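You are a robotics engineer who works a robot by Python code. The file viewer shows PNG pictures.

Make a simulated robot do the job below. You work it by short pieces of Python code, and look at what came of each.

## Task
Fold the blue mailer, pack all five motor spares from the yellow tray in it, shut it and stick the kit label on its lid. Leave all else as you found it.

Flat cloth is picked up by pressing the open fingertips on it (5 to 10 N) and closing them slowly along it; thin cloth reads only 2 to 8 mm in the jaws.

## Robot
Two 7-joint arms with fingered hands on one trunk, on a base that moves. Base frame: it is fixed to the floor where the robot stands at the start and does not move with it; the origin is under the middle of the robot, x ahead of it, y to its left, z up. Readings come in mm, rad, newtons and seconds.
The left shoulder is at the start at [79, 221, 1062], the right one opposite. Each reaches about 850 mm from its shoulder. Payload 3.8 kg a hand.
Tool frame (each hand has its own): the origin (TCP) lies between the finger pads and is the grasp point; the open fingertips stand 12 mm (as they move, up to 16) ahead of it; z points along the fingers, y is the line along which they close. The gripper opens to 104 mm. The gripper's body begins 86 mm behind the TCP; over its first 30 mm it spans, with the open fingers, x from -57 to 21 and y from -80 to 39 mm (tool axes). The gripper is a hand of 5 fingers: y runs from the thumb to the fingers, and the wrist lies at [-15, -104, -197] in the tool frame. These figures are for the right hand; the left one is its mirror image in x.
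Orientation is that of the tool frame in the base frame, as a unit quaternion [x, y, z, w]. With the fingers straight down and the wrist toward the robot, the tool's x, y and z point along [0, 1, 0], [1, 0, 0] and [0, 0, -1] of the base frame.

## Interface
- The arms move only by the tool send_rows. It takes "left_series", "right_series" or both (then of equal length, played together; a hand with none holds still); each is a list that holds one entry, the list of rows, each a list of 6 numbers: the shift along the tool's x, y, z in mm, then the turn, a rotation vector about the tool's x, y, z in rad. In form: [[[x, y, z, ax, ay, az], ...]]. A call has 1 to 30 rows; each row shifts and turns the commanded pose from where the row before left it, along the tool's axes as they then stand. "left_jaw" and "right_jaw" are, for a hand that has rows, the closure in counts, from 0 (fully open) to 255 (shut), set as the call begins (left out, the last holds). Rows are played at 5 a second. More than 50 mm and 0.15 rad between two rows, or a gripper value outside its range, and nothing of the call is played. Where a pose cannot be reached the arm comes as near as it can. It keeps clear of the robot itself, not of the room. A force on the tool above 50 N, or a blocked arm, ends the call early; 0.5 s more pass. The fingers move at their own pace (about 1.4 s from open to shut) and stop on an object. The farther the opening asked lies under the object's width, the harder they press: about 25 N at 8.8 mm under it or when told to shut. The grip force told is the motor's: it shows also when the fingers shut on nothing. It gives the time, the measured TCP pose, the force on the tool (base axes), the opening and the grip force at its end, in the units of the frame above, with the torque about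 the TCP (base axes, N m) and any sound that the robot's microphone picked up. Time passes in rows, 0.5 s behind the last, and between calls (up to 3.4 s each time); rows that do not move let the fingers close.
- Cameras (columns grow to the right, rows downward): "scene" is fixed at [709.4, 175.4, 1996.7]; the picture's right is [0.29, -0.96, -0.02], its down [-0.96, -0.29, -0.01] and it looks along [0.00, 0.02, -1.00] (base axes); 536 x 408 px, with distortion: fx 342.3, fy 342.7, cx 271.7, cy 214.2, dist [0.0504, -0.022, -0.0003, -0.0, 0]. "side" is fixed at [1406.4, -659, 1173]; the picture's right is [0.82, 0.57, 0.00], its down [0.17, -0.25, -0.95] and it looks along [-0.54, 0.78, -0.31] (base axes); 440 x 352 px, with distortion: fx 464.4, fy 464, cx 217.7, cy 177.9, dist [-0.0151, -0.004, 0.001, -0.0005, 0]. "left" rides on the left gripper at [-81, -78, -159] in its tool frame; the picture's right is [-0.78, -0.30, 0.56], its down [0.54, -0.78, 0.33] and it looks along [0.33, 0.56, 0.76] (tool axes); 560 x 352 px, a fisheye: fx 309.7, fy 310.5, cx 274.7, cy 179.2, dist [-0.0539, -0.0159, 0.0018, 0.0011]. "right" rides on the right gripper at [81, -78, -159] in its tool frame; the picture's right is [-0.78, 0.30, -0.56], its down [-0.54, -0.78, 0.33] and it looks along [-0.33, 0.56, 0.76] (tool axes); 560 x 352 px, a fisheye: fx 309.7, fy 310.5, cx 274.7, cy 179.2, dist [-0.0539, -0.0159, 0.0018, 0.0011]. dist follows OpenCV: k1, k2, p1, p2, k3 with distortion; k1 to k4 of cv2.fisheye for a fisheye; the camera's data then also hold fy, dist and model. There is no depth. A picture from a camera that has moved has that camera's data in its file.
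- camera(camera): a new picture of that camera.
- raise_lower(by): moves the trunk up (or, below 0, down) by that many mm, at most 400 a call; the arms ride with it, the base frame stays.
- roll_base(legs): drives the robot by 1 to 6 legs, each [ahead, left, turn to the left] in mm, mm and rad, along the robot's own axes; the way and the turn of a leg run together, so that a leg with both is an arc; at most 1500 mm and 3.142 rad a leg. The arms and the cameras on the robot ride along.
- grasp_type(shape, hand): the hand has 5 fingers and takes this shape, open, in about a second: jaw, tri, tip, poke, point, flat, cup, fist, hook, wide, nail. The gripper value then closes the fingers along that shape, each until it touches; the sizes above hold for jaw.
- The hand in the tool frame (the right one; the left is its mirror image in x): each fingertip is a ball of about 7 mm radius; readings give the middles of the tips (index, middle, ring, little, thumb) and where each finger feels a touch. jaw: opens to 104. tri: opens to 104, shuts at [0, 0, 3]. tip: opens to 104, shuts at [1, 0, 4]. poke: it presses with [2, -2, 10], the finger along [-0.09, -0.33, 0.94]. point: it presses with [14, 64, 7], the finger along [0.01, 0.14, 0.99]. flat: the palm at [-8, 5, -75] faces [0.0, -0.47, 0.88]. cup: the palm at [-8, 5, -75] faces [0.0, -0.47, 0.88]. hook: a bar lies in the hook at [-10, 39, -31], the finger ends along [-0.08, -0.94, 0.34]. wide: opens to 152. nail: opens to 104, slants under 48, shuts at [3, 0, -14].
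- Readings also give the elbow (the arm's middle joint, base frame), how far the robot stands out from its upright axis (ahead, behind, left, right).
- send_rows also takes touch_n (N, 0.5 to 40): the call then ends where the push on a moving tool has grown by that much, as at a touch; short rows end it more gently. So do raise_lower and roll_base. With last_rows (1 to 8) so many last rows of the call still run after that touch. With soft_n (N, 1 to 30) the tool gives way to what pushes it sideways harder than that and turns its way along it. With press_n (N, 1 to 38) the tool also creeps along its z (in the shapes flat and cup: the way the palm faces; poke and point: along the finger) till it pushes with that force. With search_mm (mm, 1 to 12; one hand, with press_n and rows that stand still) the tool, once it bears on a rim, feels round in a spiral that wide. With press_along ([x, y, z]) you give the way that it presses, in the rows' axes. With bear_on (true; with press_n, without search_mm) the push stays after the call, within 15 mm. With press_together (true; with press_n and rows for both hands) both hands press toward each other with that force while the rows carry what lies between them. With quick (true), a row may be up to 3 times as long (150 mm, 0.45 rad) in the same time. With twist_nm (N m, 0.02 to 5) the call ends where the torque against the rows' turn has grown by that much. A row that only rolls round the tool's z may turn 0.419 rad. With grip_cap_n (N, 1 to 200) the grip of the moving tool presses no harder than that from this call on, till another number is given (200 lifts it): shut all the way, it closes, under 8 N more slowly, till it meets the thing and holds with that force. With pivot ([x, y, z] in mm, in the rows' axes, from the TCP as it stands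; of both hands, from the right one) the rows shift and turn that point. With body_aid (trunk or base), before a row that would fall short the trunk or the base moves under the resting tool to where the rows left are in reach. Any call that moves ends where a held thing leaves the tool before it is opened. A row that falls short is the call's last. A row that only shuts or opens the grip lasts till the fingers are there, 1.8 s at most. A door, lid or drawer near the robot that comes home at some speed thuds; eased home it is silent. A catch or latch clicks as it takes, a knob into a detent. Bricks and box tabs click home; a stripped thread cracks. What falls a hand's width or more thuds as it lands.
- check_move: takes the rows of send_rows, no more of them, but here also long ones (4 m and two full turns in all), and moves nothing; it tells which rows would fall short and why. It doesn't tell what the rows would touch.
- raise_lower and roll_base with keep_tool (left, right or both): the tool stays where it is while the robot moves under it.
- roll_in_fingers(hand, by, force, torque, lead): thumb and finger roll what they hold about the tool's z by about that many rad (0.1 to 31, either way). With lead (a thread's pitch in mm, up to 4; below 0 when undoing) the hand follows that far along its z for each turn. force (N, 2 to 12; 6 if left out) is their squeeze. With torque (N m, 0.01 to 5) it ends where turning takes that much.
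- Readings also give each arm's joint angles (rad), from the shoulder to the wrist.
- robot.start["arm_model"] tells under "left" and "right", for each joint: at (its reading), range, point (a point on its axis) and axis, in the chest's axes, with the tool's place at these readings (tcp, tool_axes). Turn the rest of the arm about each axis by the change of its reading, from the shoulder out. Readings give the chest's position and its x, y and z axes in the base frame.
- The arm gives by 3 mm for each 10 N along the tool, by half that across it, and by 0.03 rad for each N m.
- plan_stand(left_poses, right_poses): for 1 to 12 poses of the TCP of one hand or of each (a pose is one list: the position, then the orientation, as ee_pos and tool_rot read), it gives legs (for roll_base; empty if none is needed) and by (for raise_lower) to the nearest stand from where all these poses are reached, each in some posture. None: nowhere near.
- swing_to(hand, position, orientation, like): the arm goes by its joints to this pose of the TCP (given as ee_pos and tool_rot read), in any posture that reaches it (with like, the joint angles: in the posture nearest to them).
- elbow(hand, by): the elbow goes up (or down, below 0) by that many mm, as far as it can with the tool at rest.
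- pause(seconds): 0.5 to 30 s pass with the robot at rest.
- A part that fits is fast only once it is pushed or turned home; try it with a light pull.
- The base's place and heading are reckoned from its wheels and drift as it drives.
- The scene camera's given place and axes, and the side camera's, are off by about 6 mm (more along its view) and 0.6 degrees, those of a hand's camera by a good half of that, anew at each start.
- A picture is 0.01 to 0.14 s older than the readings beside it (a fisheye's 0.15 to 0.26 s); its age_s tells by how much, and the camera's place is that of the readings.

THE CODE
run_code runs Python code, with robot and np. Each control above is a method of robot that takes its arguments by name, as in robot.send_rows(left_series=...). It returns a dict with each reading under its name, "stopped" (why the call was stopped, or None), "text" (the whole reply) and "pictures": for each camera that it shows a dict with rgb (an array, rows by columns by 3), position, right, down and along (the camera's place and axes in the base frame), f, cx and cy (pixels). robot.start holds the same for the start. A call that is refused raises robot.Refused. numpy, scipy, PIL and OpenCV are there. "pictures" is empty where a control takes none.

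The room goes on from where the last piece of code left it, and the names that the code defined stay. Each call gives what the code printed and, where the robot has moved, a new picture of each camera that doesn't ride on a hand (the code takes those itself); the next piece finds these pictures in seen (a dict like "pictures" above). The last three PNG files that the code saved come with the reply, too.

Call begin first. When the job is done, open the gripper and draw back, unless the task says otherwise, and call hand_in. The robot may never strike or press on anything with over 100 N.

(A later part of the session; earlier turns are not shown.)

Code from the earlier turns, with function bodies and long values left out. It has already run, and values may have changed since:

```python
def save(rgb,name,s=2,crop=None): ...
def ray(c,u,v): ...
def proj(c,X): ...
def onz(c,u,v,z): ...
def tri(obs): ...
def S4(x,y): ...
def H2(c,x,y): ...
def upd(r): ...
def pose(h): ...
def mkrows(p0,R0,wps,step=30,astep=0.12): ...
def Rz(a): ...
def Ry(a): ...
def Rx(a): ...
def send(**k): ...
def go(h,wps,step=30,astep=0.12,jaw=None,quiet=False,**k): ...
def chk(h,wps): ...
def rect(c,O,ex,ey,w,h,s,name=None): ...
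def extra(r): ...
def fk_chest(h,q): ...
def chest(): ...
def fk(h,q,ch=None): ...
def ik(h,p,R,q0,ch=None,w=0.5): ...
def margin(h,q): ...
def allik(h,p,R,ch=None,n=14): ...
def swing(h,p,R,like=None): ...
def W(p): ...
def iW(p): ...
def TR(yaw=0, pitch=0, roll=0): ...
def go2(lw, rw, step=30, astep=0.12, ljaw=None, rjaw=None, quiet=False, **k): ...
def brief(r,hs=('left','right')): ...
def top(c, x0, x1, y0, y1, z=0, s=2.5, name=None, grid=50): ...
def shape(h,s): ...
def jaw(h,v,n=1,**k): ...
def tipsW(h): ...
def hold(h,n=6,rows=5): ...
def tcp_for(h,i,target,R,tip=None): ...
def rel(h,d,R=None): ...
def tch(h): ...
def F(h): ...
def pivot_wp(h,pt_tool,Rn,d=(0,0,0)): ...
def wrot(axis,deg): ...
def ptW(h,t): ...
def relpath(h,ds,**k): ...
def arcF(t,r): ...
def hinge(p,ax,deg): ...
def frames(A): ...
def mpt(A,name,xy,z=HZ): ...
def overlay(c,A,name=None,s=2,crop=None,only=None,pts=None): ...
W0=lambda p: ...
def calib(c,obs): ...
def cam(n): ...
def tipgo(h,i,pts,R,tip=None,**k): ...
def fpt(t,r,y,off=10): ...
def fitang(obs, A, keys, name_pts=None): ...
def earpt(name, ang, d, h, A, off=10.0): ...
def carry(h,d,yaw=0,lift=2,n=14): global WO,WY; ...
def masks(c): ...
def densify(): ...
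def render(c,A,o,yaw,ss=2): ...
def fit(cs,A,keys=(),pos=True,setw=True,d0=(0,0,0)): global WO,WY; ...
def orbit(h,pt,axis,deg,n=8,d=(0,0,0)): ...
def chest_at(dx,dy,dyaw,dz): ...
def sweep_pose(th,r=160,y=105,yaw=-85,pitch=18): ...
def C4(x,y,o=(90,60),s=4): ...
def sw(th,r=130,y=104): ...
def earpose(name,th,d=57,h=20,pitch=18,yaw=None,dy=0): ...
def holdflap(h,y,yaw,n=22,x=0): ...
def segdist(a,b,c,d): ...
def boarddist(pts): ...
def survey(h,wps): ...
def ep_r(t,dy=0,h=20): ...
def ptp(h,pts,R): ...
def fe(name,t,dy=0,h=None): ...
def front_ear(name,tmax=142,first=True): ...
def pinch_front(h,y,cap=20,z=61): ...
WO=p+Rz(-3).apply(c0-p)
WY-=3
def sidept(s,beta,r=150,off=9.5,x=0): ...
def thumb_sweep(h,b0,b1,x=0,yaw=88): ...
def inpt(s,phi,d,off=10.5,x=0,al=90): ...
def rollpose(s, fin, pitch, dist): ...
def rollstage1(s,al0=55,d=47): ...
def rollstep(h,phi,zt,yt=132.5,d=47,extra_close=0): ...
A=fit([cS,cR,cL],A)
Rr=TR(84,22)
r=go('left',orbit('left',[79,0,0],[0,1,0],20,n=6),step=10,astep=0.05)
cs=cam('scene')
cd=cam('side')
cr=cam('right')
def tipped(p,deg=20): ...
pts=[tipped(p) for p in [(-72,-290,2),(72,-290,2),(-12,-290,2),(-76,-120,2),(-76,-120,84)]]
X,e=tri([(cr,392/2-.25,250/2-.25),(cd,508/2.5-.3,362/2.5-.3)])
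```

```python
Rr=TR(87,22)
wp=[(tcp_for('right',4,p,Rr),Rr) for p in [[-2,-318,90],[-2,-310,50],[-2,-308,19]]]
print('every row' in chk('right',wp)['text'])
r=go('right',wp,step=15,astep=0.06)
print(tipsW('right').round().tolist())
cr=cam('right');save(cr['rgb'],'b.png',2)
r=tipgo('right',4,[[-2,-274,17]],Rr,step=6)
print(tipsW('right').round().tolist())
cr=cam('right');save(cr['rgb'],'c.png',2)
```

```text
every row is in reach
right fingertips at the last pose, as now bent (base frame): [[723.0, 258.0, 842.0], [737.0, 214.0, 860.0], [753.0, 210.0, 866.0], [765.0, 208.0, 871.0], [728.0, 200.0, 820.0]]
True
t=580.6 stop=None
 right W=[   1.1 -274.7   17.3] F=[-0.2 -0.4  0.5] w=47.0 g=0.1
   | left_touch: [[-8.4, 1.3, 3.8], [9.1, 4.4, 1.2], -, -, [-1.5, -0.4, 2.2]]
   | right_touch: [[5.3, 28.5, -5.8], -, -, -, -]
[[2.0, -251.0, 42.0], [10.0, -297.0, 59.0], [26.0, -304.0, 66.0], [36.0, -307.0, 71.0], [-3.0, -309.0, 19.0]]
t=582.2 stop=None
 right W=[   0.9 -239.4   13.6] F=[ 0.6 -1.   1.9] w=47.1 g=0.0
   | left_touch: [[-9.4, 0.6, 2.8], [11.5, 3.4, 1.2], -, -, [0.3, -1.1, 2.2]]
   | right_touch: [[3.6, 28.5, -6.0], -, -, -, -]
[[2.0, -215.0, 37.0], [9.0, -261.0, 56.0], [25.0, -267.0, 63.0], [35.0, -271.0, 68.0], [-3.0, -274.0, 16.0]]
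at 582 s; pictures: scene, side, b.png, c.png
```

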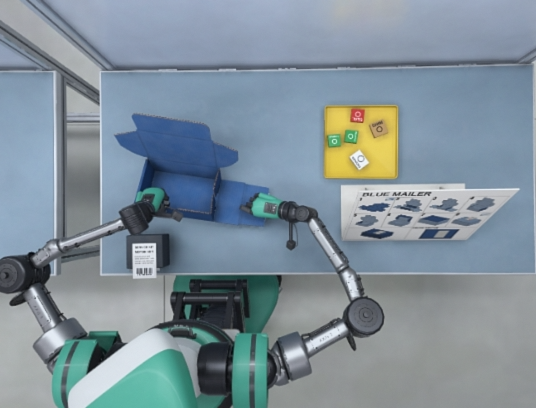

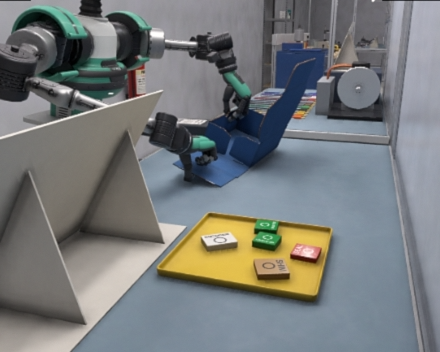

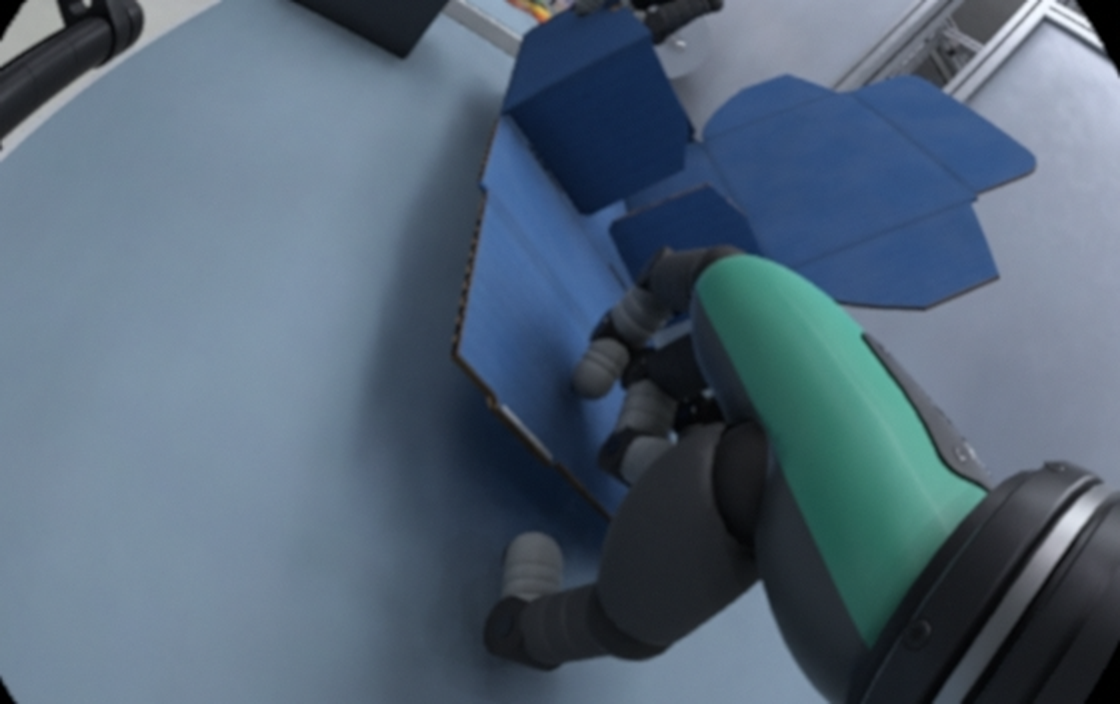

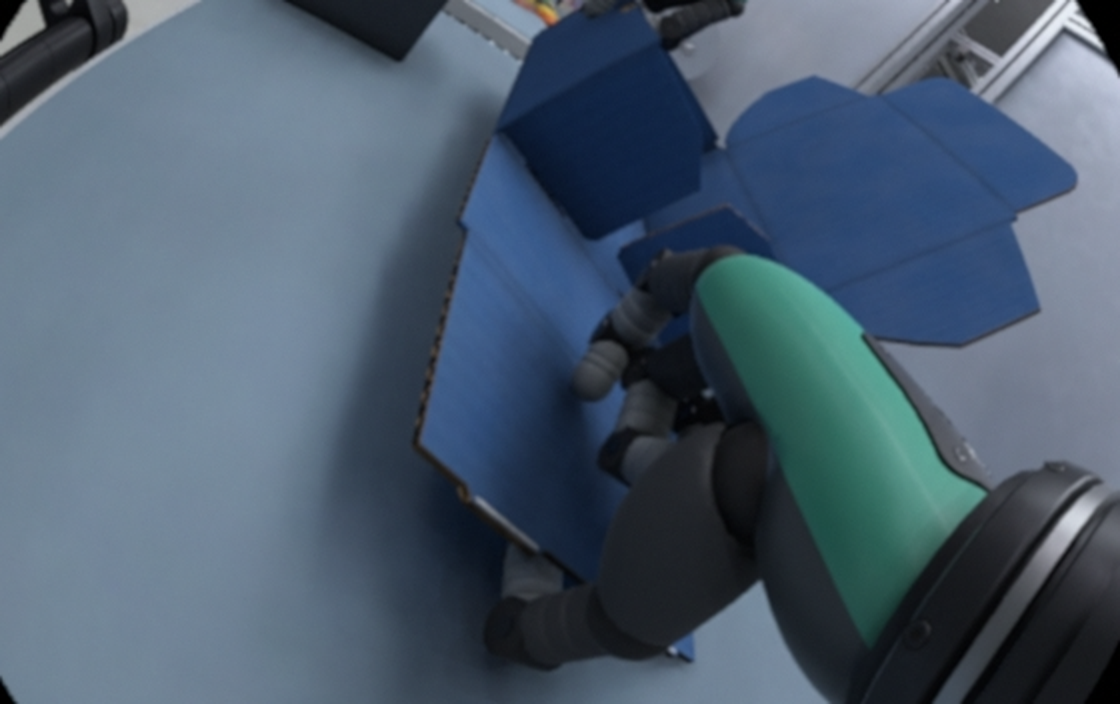

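```python
r=go('left',orbit('left',[79,0,0],[0,1,0],-20,n=6),step=10,astep=0.05)
print(F('right'),tipsW('right').round().tolist())
r=hold('left',14,6)
cs=cam('scene');cd=cam('side');cr=cam('right')
A['sr']=10
A=fit([cs,cd,cr],A,['sr','b','lid'],d0=(5,5,2))
print(WO,WY,tipsW('right').round().tolist())
overlay(cs,A,'a.png',s=3,crop=(100,60,400,300));overlay(cd,A,'b.png',s=2.5);overlay(cr,A,'c.png',s=2)
```

```text
t=585.0 stop=None
 left W=[-74.6  36.4  60.2] F=[-0.2 -0.1 -0.4] w=2.3 g=20.7
   | left_touch: [[-7.8, 1.4, 2.6], [11.4, 3.5, 1.5], -, -, [-0.8, -0.9, 2.5]]
   | right_touch: [-, -, -, -, [1.3, -26.2, -21.3]]
[-0.7  0.7 -0.1] [[0.0, -216.0, 38.0], [9.0, -261.0, 56.0], [25.0, -268.0, 62.0], [35.0, -271.0, 67.0], [-3.0, -274.0, 16.0]]
t=586.4 stop=None
 left W=[-73.5  36.3  56.6] F=[-1.7 -0.1 13.2] w=2.8 g=20.1
   | left_mean force: [-1.46, -0.15, 11.18]
   | left_still pressing with: 14
   | left_touch: [[-7.8, -0.1, 3.2], [10.8, 3.2, 1.2], -, -, [0.6, -2.6, 2.0]]
   | right_mean force: [0.23, 0.1, -0.24]
   | right_touch: [-, -, -, -, [0.8, -28.2, -20.2]]
fit [2.4 6.3 3.2] {'sr': np.float64(0.9), 'b': np.float64(84.7), 'lid': np.float64(0.8)} 6209
[688.39 513.52 801.  ] 11.291597908307624 [[-15.0, -222.0, 39.0], [-9.0, -268.0, 56.0], [7.0, -275.0, 63.0], [17.0, -280.0, 68.0], [-20.0, -281.0, 16.0]]
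at 586 s; pictures: scene, side, a.png, b.png, c.png
```

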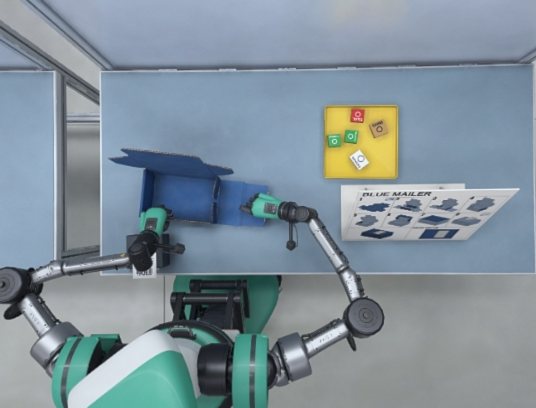

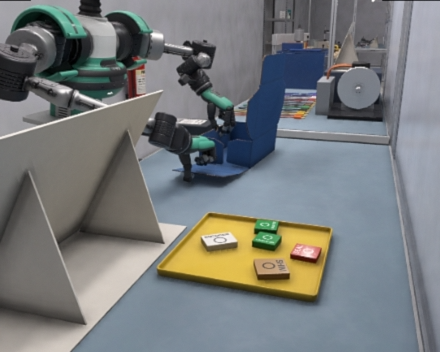

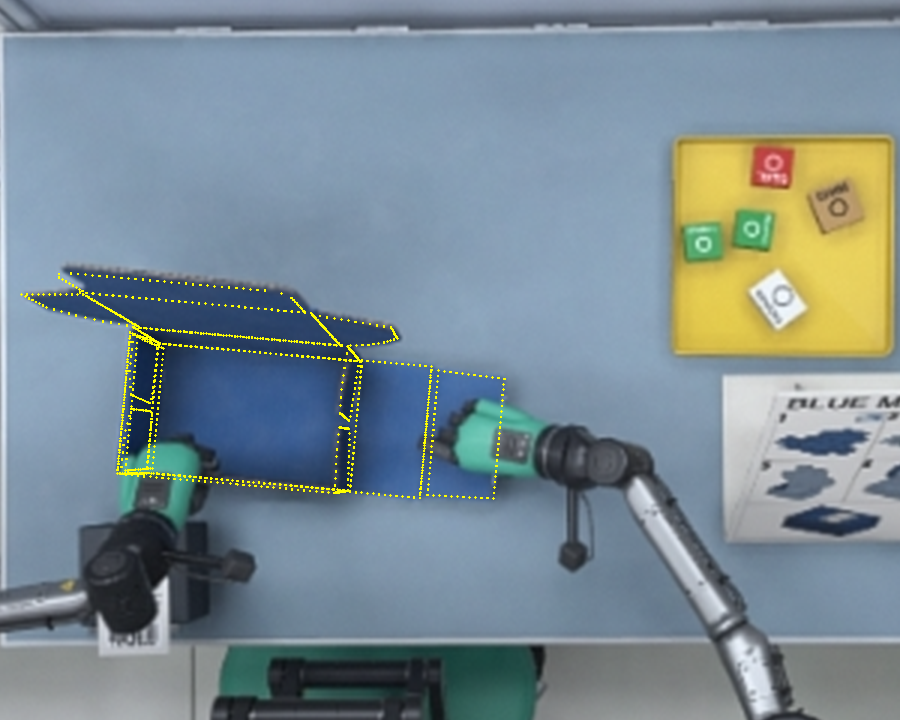

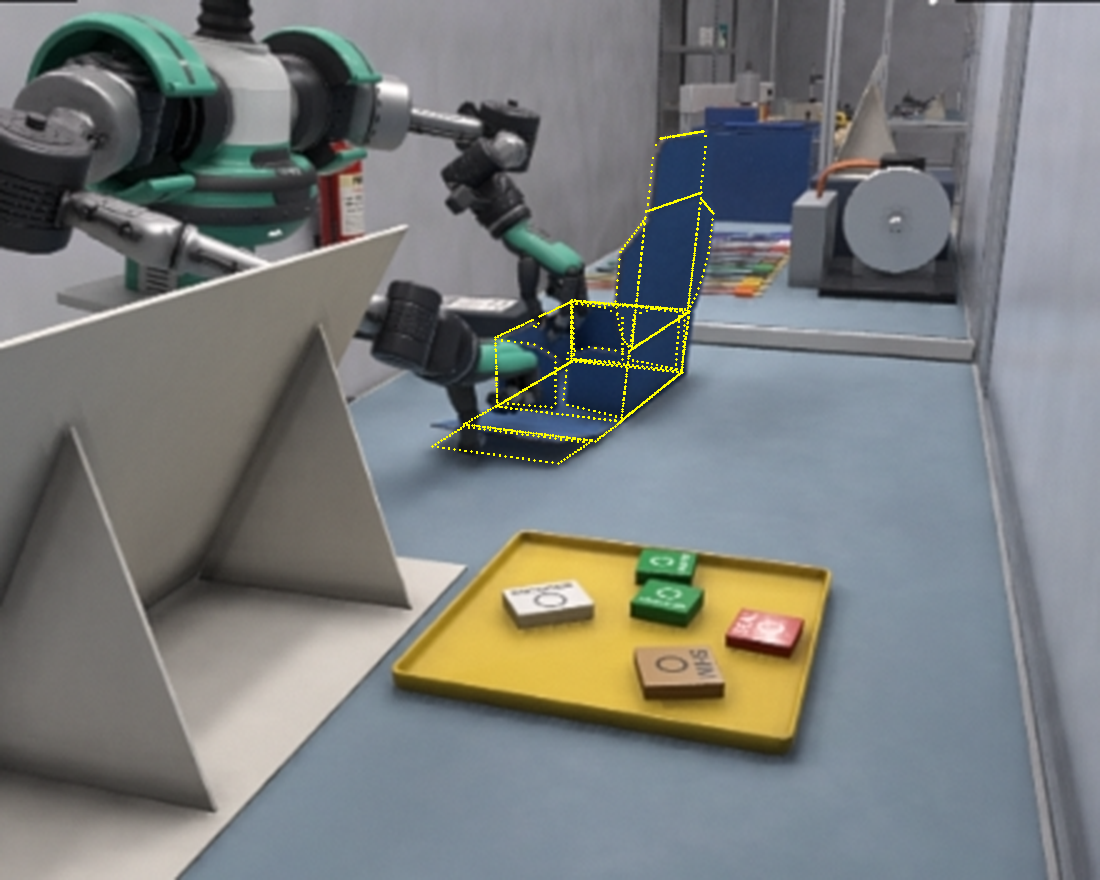

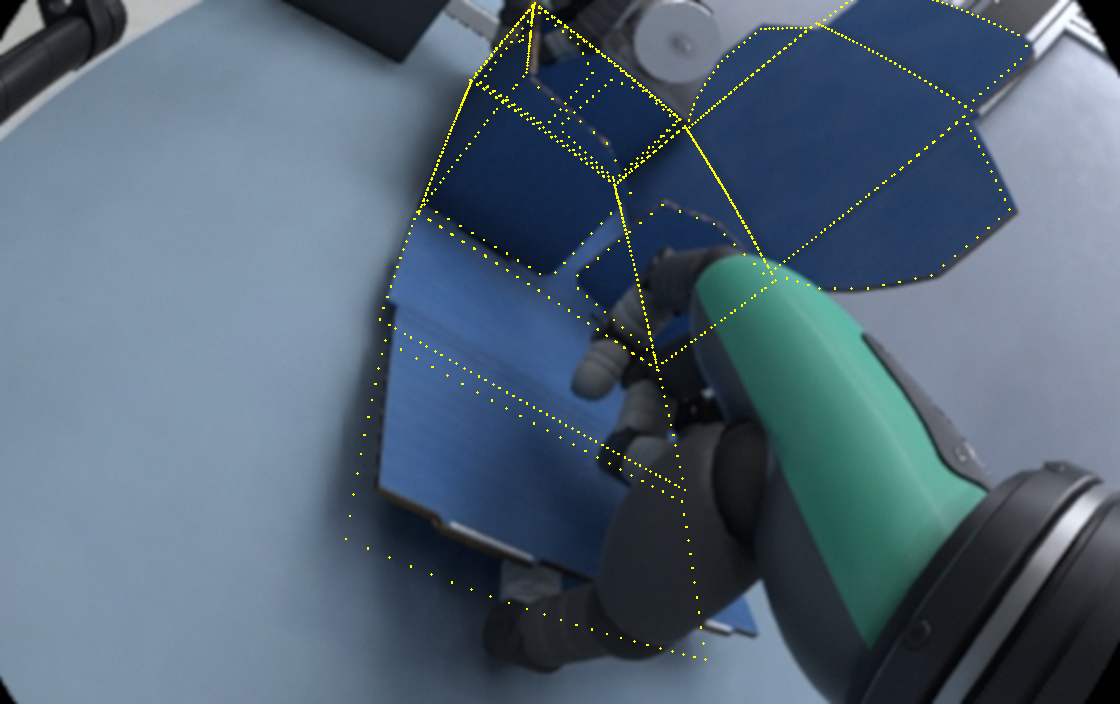

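```python
A['sr']=9
def tsw(b0,b1,x,yaw=88):
    wp=[]
    for b in list(np.arange(b0,b1,5))+[b1]:
        R=TR(np.interp(b,[10,30],[84,yaw]),np.interp(b,[10,60],[22,10]));wp.append((tcp_for('right',4,sidept(-1,b,np.interp(b,[10,30,60],[157,151,149]),x=np.interp(b,[10,40],[-19,x])),R),R))
    return wp
wp=tsw(12,88,-12,90)
print(chk('right',wp)['text'][:200])
r=go('right',tsw(12,60,-12,90),step=14,astep=0.06)
print(tipsW('right').round().tolist(),F('left'))
cr=cam('right');cd=cam('side');A['sr']=60
overlay(cd,A,'b.png',s=2.5);overlay(cr,A,'c.png',s=2)
```

```text
every row is in reach
right fingertips at the last pose, as now bent (base frame): [[690.0, 440.0, 963.0], [708.0, 403.0, 989.0], [724.0, 402.0, 996.0], [736.0, 402.0, 1002.0], [702.0, 379.0, 952.0]]
every row is in reach
right fingertips at the last pose, as now bent (base frame): [[690.0, 440.0, 963.0], [708.0, 403.0, 989.0], [724.0, 402.0, 996.0], [736.0, 402.0, 1002.0], [702.0, 379.0, 952.0]]
t=589.7 stop=None
 right W=[ -12.7 -169.8  119.2] F=[ 0.3 -0.4  0.5] w=47.1 g=0.0
   | left_still pressing with: 14
   | left_touch: [[-7.6, 0.8, 3.0], [9.2, 3.5, 1.1], -, -, [1.4, -0.5, 1.7]]
   | right_touch: [-, -, -, -, [1.1, -24.9, -15.7]]
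[[-15.0, -142.0, 139.0], [-3.0, -182.0, 165.0], [13.0, -186.0, 173.0], [23.0, -188.0, 178.0], [-14.0, -203.0, 128.0]] [-2.1  0.2 14.7]
at 590 s; pictures: scene, side, b.png, c.png
```

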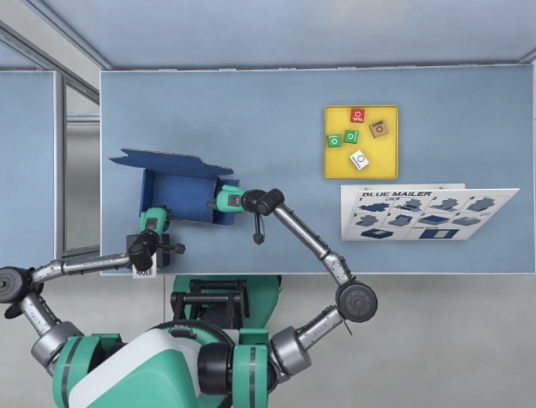

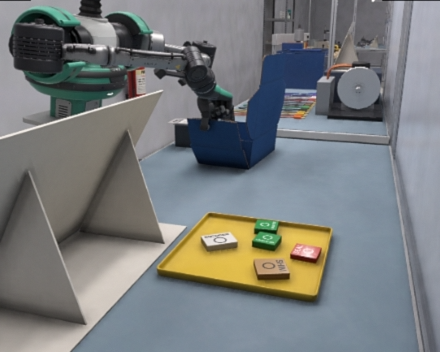

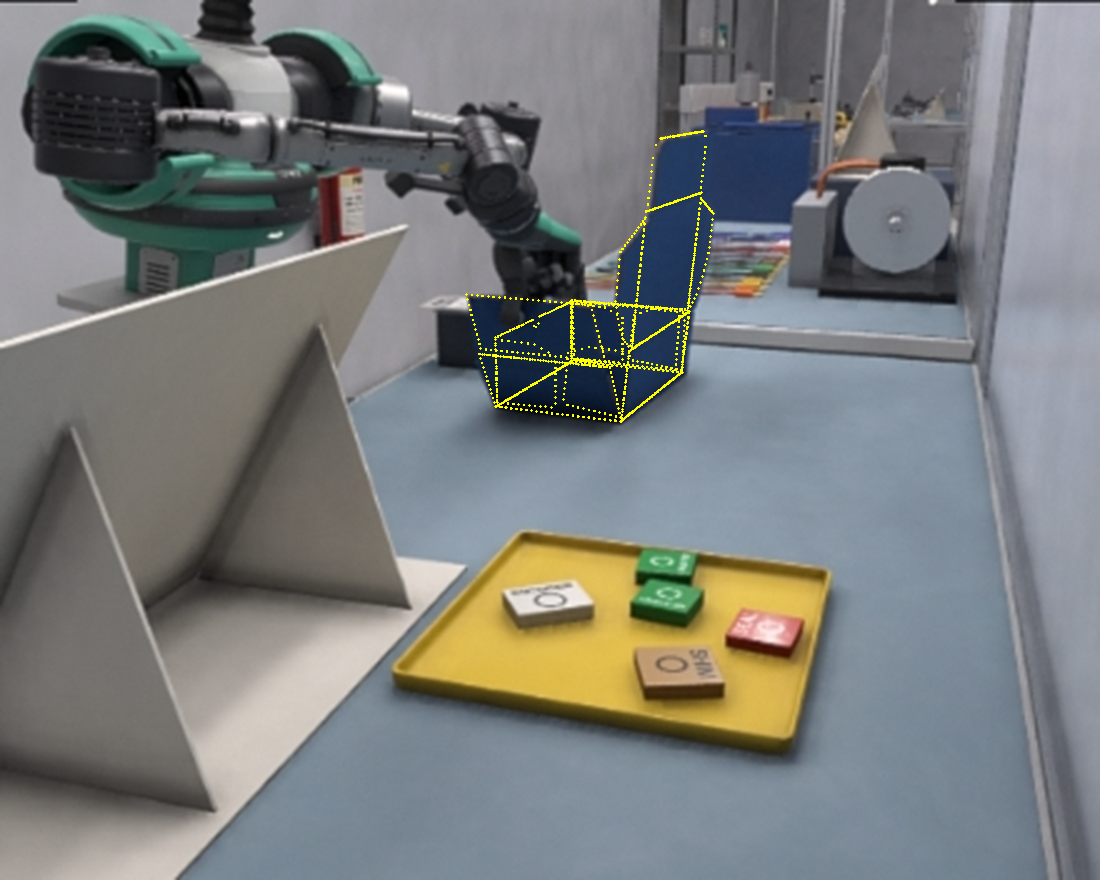

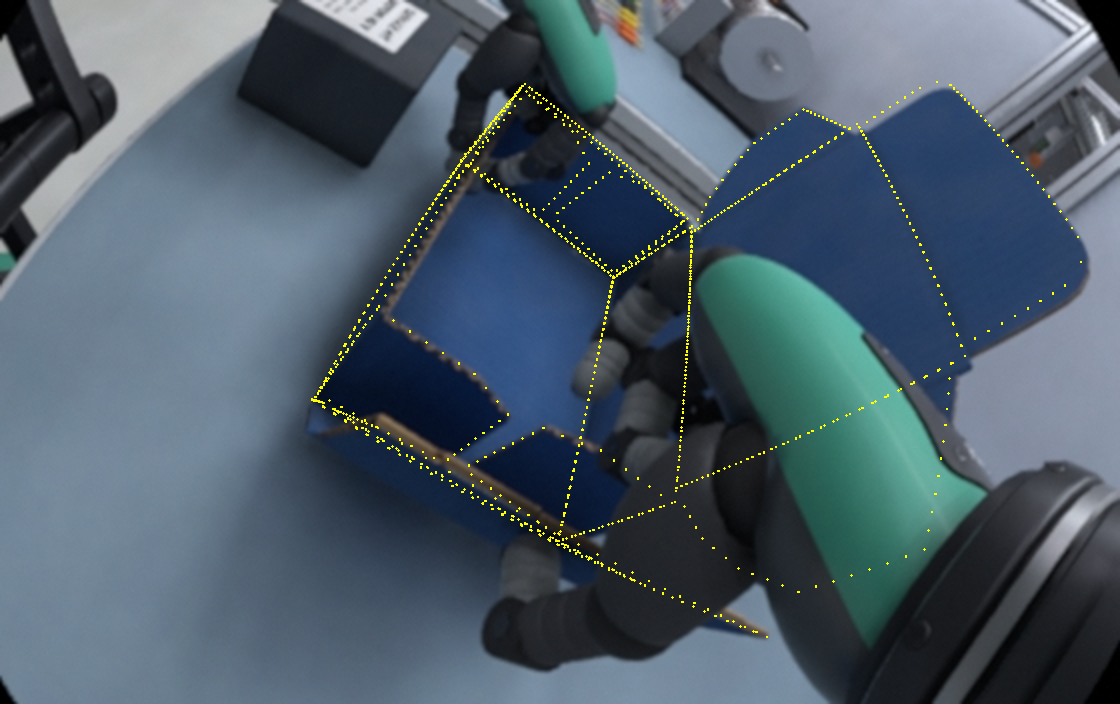

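```python
r=go('right',tsw(65,88,-12,90),step=14,astep=0.06)
print(tipsW('right').round().tolist(),F('left'))
cr=cam('right');A['sr']=88;overlay(cr,A,'a.png',s=2)
Rr=TR(90,10)
pts=[inpt(-1,f,d,o,-12) for f,d,o in [(10,60,9.5),(20,60,9.5),(30,61,10),(40,61,10.5),(46,62,11),(52,62,11)]]
print(np.round(pts).tolist())
wp=[(tcp_for('right',4,p,Rr),Rr) for p in pts]
print(chk('right',wp)['text'][:200])
print('left hand',tipsW('left').round().tolist())
cd=cam('side');overlay(cd,A,'b.png',s=2.5)
```

```text
t=591.3 stop=None
 right W=[ -9.2 -99.4 140.8] F=[ 0.1  0.3 -0.1] w=47.0 g=0.1
   | left_still pressing with: 14
   | left_touch: [[-7.4, 0.9, 2.8], [8.1, 2.1, 1.2], -, -, [-1.0, -2.0, 2.0]]
   | right_touch: [-, -, -, -, [-1.0, -24.9, -8.7]]
[[-11.0, -71.0, 161.0], [-0.0, -111.0, 186.0], [16.0, -116.0, 194.0], [26.0, -118.0, 200.0], [-10.0, -132.0, 150.0]] [-2.1  1.9 14.6]
[[-12.0, -118.0, 154.0], [-12.0, -107.0, 153.0], [-12.0, -96.0, 151.0], [-12.0, -86.0, 146.0], [-12.0, -79.0, 144.0], [-12.0, -74.0, 139.0]]
every row is in reach
right fingertips at the last pose, as now bent (base frame): [[679.0, 497.0, 950.0], [697.0, 460.0, 977.0], [713.0, 459.0, 984.0], [725.0, 459.0, 989.0], [691.0, 437.0, 940.0]]
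every row is in reach
right fingertips at the last pose, as now bent (base frame): [[679.0, 497.0, 950.0], [697.0, 460.0, 977.0], [713.0, 459.0, 984.0], [725.0, 459.0, 989.0], [691.0, 437.0, 940.0]]
left hand [[-68.0, 28.0, 53.0], [-67.0, 43.0, 55.0], [-81.0, 59.0, 123.0], [-85.0, 70.0, 126.0], [-80.0, 35.0, 54.0]]
at 591 s; pictures: scene, side, a.png, b.png
```

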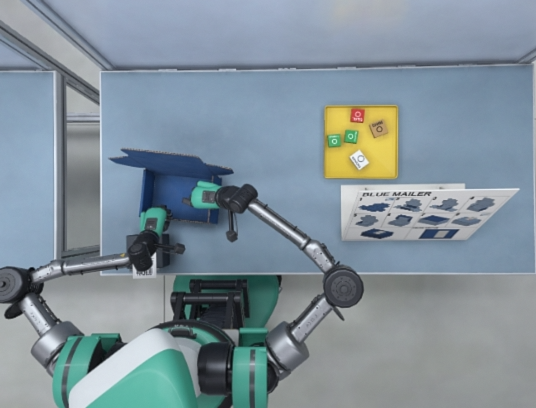

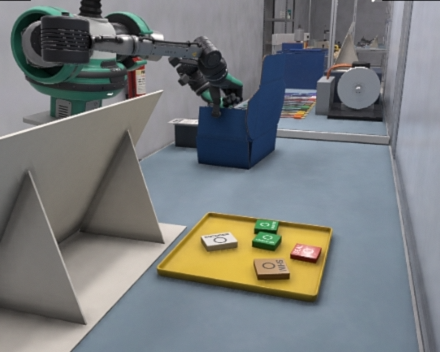

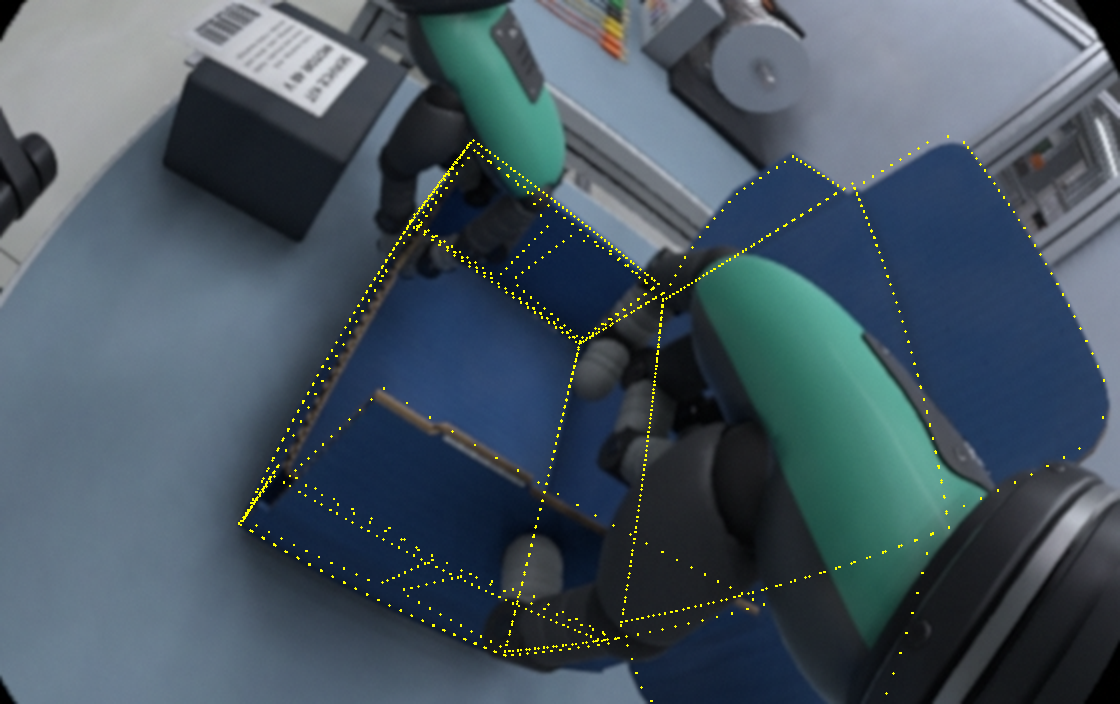

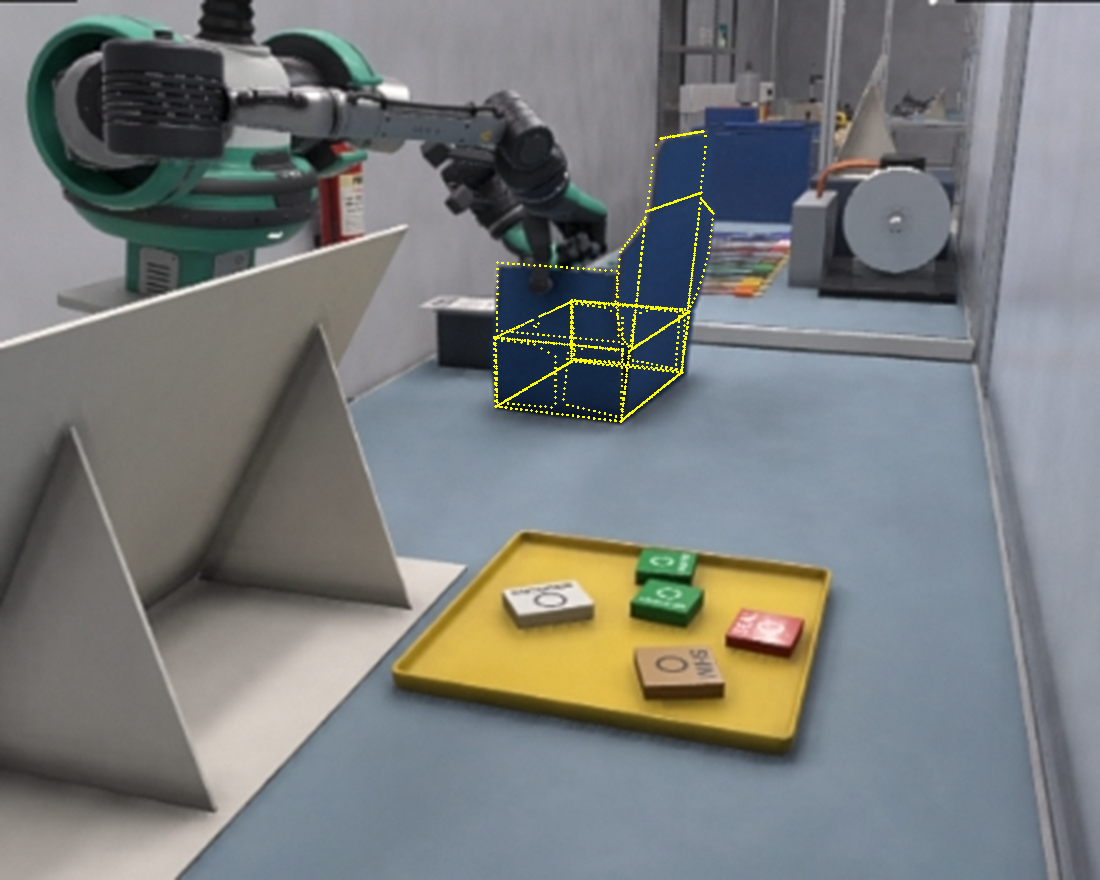

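```python
r=go('right',wp,step=8,astep=0.06)
print(tipsW('right').round().tolist(),F('left'))
upd(robot.pause(seconds=2))
cr=cam('right');A.update(sr=90,rr=26,ir=26);overlay(cr,A,'a.png',s=2)
pts=[inpt(-1,40,62,11,-12),inpt(-1,20,61,11,-12),sidept(-1,88,149,11,-12),sidept(-1,75,152,11,-12),sidept(-1,62,158,11,-12),[-12,-235,140],[-12,-265,150]]
r=tipgo('right',4,pts,Rr,step=14)
cs=cam('scene');cd=cam('side');cr=cam('right')
A.update(sr=50,rr=13,ir=13)
A=fit([cs,cd,cr],A,['sr','rr','b','lid'])
overlay(cd,A,'b.png',s=2.5);overlay(cr,A,'c.png',s=2)
```

```text
t=593.8 stop=None
 right W=[-10.6 -42.9 130.2] F=[-0.5 -1.6  0.9] w=46.9 g=0.2
   | left_still pressing with: 14
   | left_touch: [[-9.3, 0.5, 3.2], [7.7, 1.6, 1.5], -, -, [0.5, -2.3, 2.3]]
   | right_touch: [-, -, -, -, [-2.4, -24.7, -5.7]]
[[-12.0, -15.0, 150.0], [-1.0, -55.0, 176.0], [16.0, -59.0, 183.0], [26.0, -61.0, 189.0], [-11.0, -75.0, 139.0]] [-1.9  2.5 14.1]
t=599.8 stop=None
 right W=[ -12.5 -230.9  141.4] F=[ 0.   0.  -0.7] w=45.6 g=0.1
   | left_still pressing with: 14
   | left_touch: [[-7.8, 0.6, 3.2], [10.2, 2.4, 2.4], -, -, [0.0, -1.5, 2.6]]
fit [ 1.2 -4.2  0.1] {'sr': np.float64(48.8), 'rr': np.float64(20.9), 'b': np.float64(84.6), 'lid': np.float64(1.2)} 6320
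at 600 s; pictures: scene, side, a.png, b.png, c.png
```

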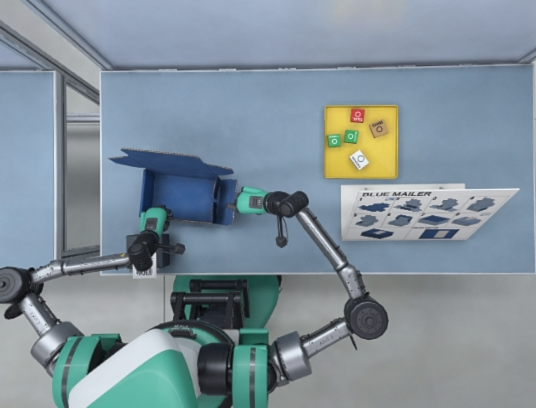

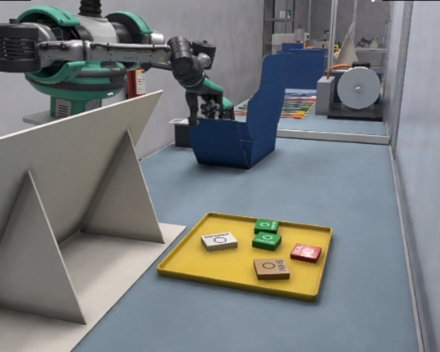

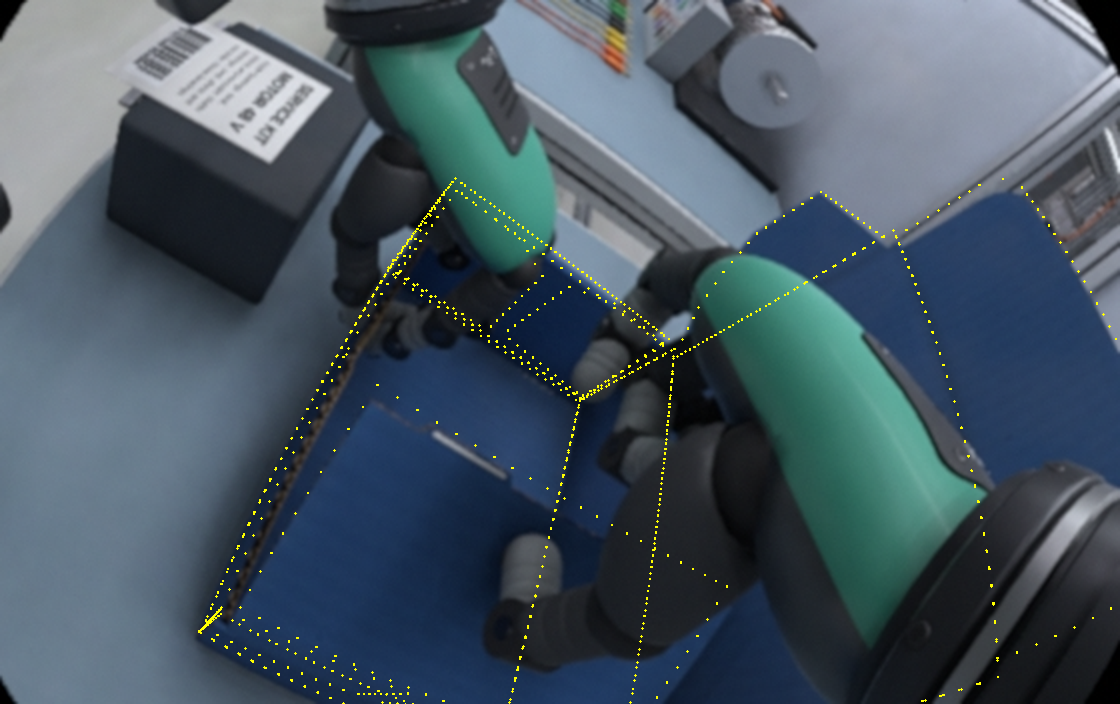

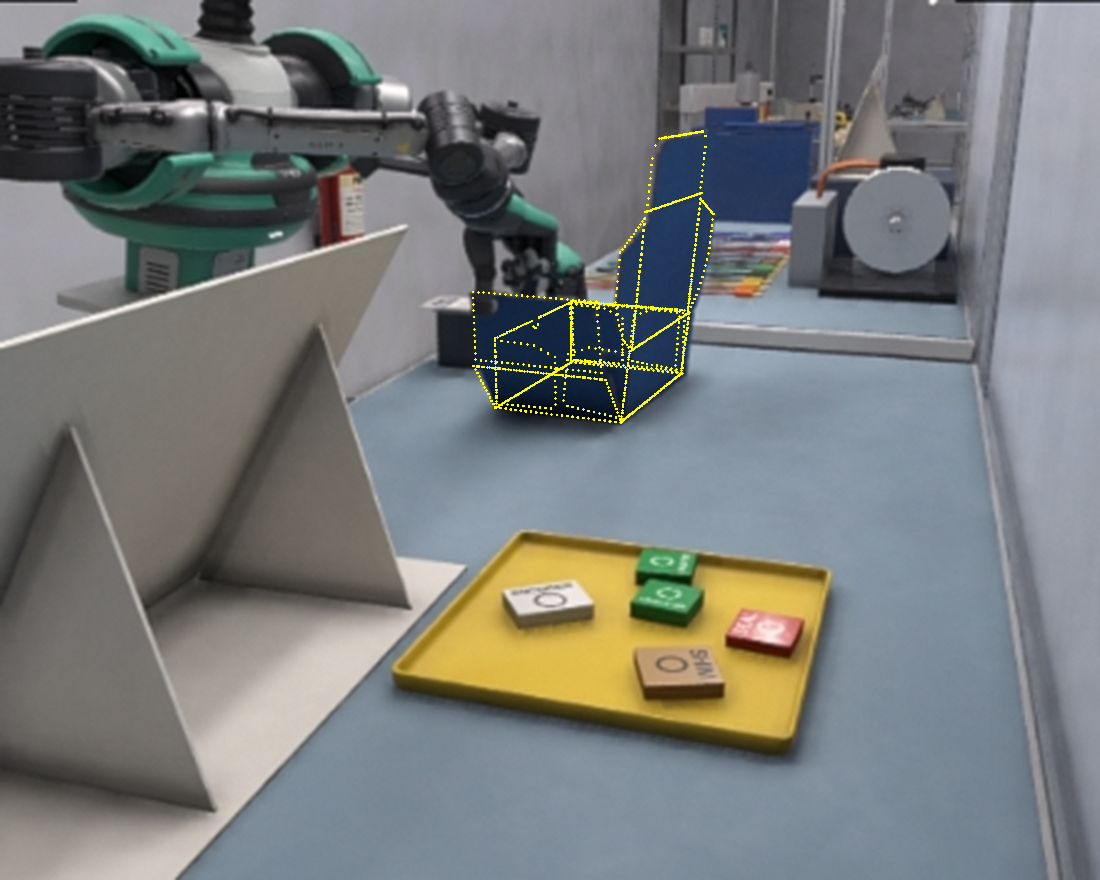

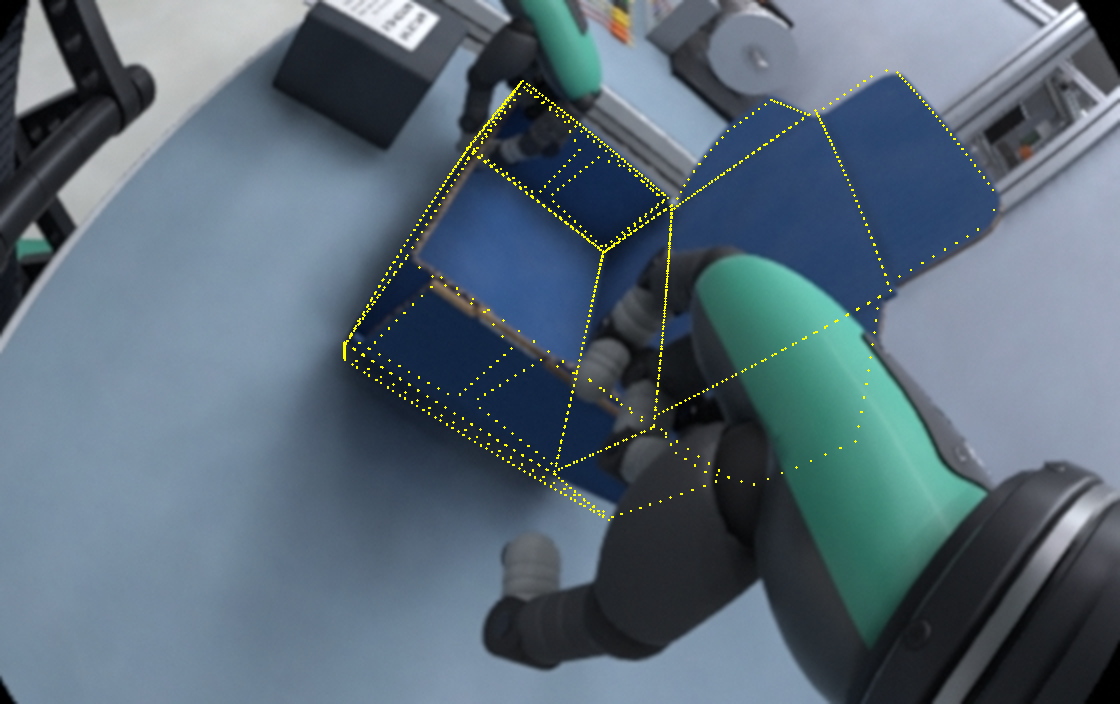

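```python
relpath('right',[[0,-55,10]],step=25,quiet=True)
shape('right','jaw');jaw('right',125,4,grip_cap_n=25)
wp=rollstage1(-1)
print([iW(p).round().tolist() for p,R in wp])
print(chk('right',wp)['text'][:120])
r=go('right',wp[:2],step=15,astep=0.08)
print(tipsW('right').round().tolist())
cr=cam('right');overlay(cr,A,'c.png',s=2)
```

```text
[[-11.0, -249.0, 122.0], [-11.0, -239.0, 109.0], [-11.0, -212.0, 118.0], [-11.0, -197.0, 124.0], [-11.0, -181.0, 129.0], [-11.0, -165.0, 131.0], [-11.0, -148.0, 132.0], [-11.0, -131.0, 130.0], [-11.0, -124.0, 127.0], [-11.0, -118.0, 123.0], [-11.0, -113.0, 118.0], [-11.0, -108.0, 112.0], [-11.0, -104.0, 106.0], [-11.0, -101.0, 99.0], [-11.0, -99.0, 92.0], [-11.0, -98.0, 85.0]]
every row is in reach
right fingertips at the last pose, as now bent (base frame): [[687.0, 442.0, 892.0], [704.0, 447.0, 892.0], [720.0, 449.0, 895.0], [736.0, 450.0, 909.0], [706.0, 380.0, 872.0]]
every row is in reach
right fingertips at the last pose, as now bent (base frame): [[687.0, 442.0, 892.0], [704.0, 447.0
t=605.0 stop=None
 right W=[ -10.8 -237.9  109.1] F=[-0.4 -0.6 -0.6] w=52.5 g=0.0
   | left_still pressing with: 14
   | left_touch: [[-7.9, 1.1, 2.2], [9.6, 2.5, 2.0], -, -, [0.4, -0.8, 1.8]]
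[[-17.0, -205.0, 115.0], [-0.0, -204.0, 116.0], [17.0, -206.0, 118.0], [32.0, -207.0, 133.0], [-11.0, -270.0, 95.0]]
at 605 s; pictures: scene, side, c.png
```

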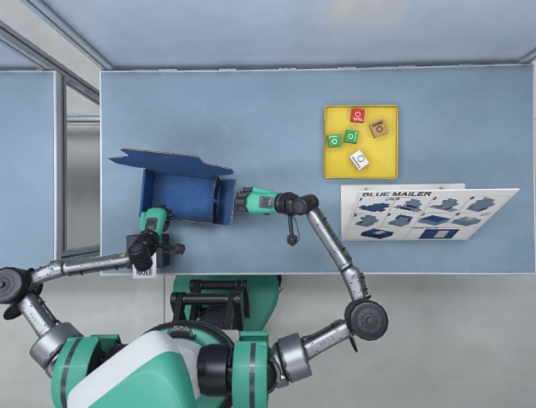

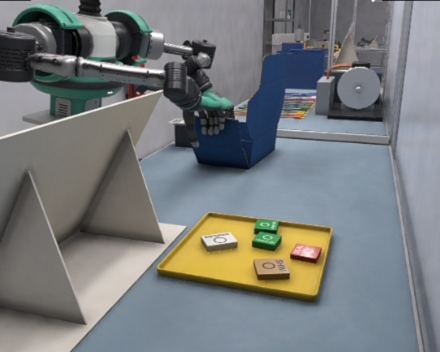

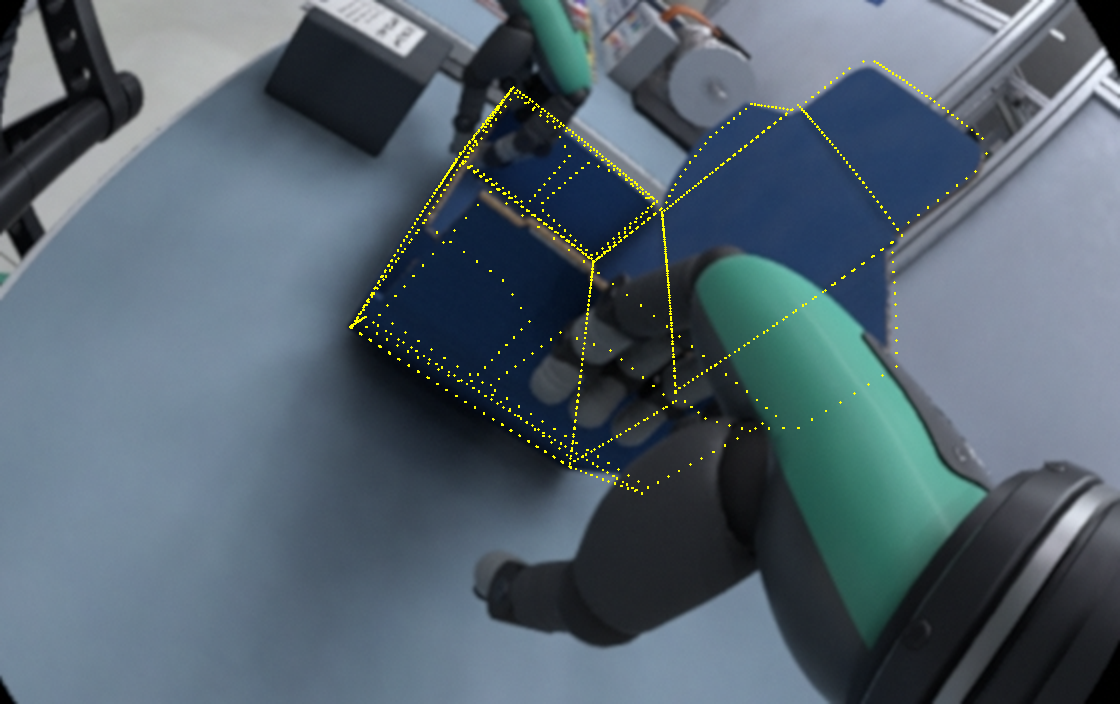

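```python
r=go('right',wp[2:9],step=10,astep=0.08)
print(tipsW('right').round().tolist())
cr=cam('right');A.update(sr=90,rr=26,ir=26);overlay(cr,A,'a.png',s=2)
r=go('right',wp[9:],step=8,astep=0.08)
print(tipsW('right').round().tolist())
cr=cam('right');A.update(sr=90,rr=50,ir=50);overlay(cr,A,'c.png',s=2)
cl=cam('left');overlay(cl,None,'b.png',s=2)
```

```text
t=608.2 stop=None
 right W=[ -10.6 -125.8  126.6] F=[ 0.4 -0.8  0.4] w=52.5 g=0.0
   | left_still pressing with: 14
   | left_touch: [[-7.2, 1.1, 3.2], [9.9, 3.4, 1.9], -, -, [-0.9, -2.5, 1.7]]
   | right_touch: [[10.6, 35.1, 11.6], [-9.3, 40.8, 8.8], -, -, -]
[[-17.0, -93.0, 132.0], [0.0, -94.0, 133.0], [17.0, -94.0, 135.0], [32.0, -95.0, 150.0], [-10.0, -158.0, 113.0]]
t=610.3 stop=None
 right W=[ -9.9 -99.2  85.3] F=[-0.4 -0.3  2.3] w=53.1 g=0.0
   | left_still pressing with: 14
   | left_touch: [[-7.8, 1.2, 3.3], [9.6, 3.2, 2.7], -, -, [-0.1, -1.0, 1.6]]
   | right_touch: [-, [-9.7, 32.1, 11.4], -, -, -]
[[-15.0, -66.0, 92.0], [1.0, -67.0, 92.0], [18.0, -67.0, 94.0], [33.0, -68.0, 109.0], [-10.0, -131.0, 72.0]]
at 610 s; pictures: scene, side, a.png, c.png, b.png
```

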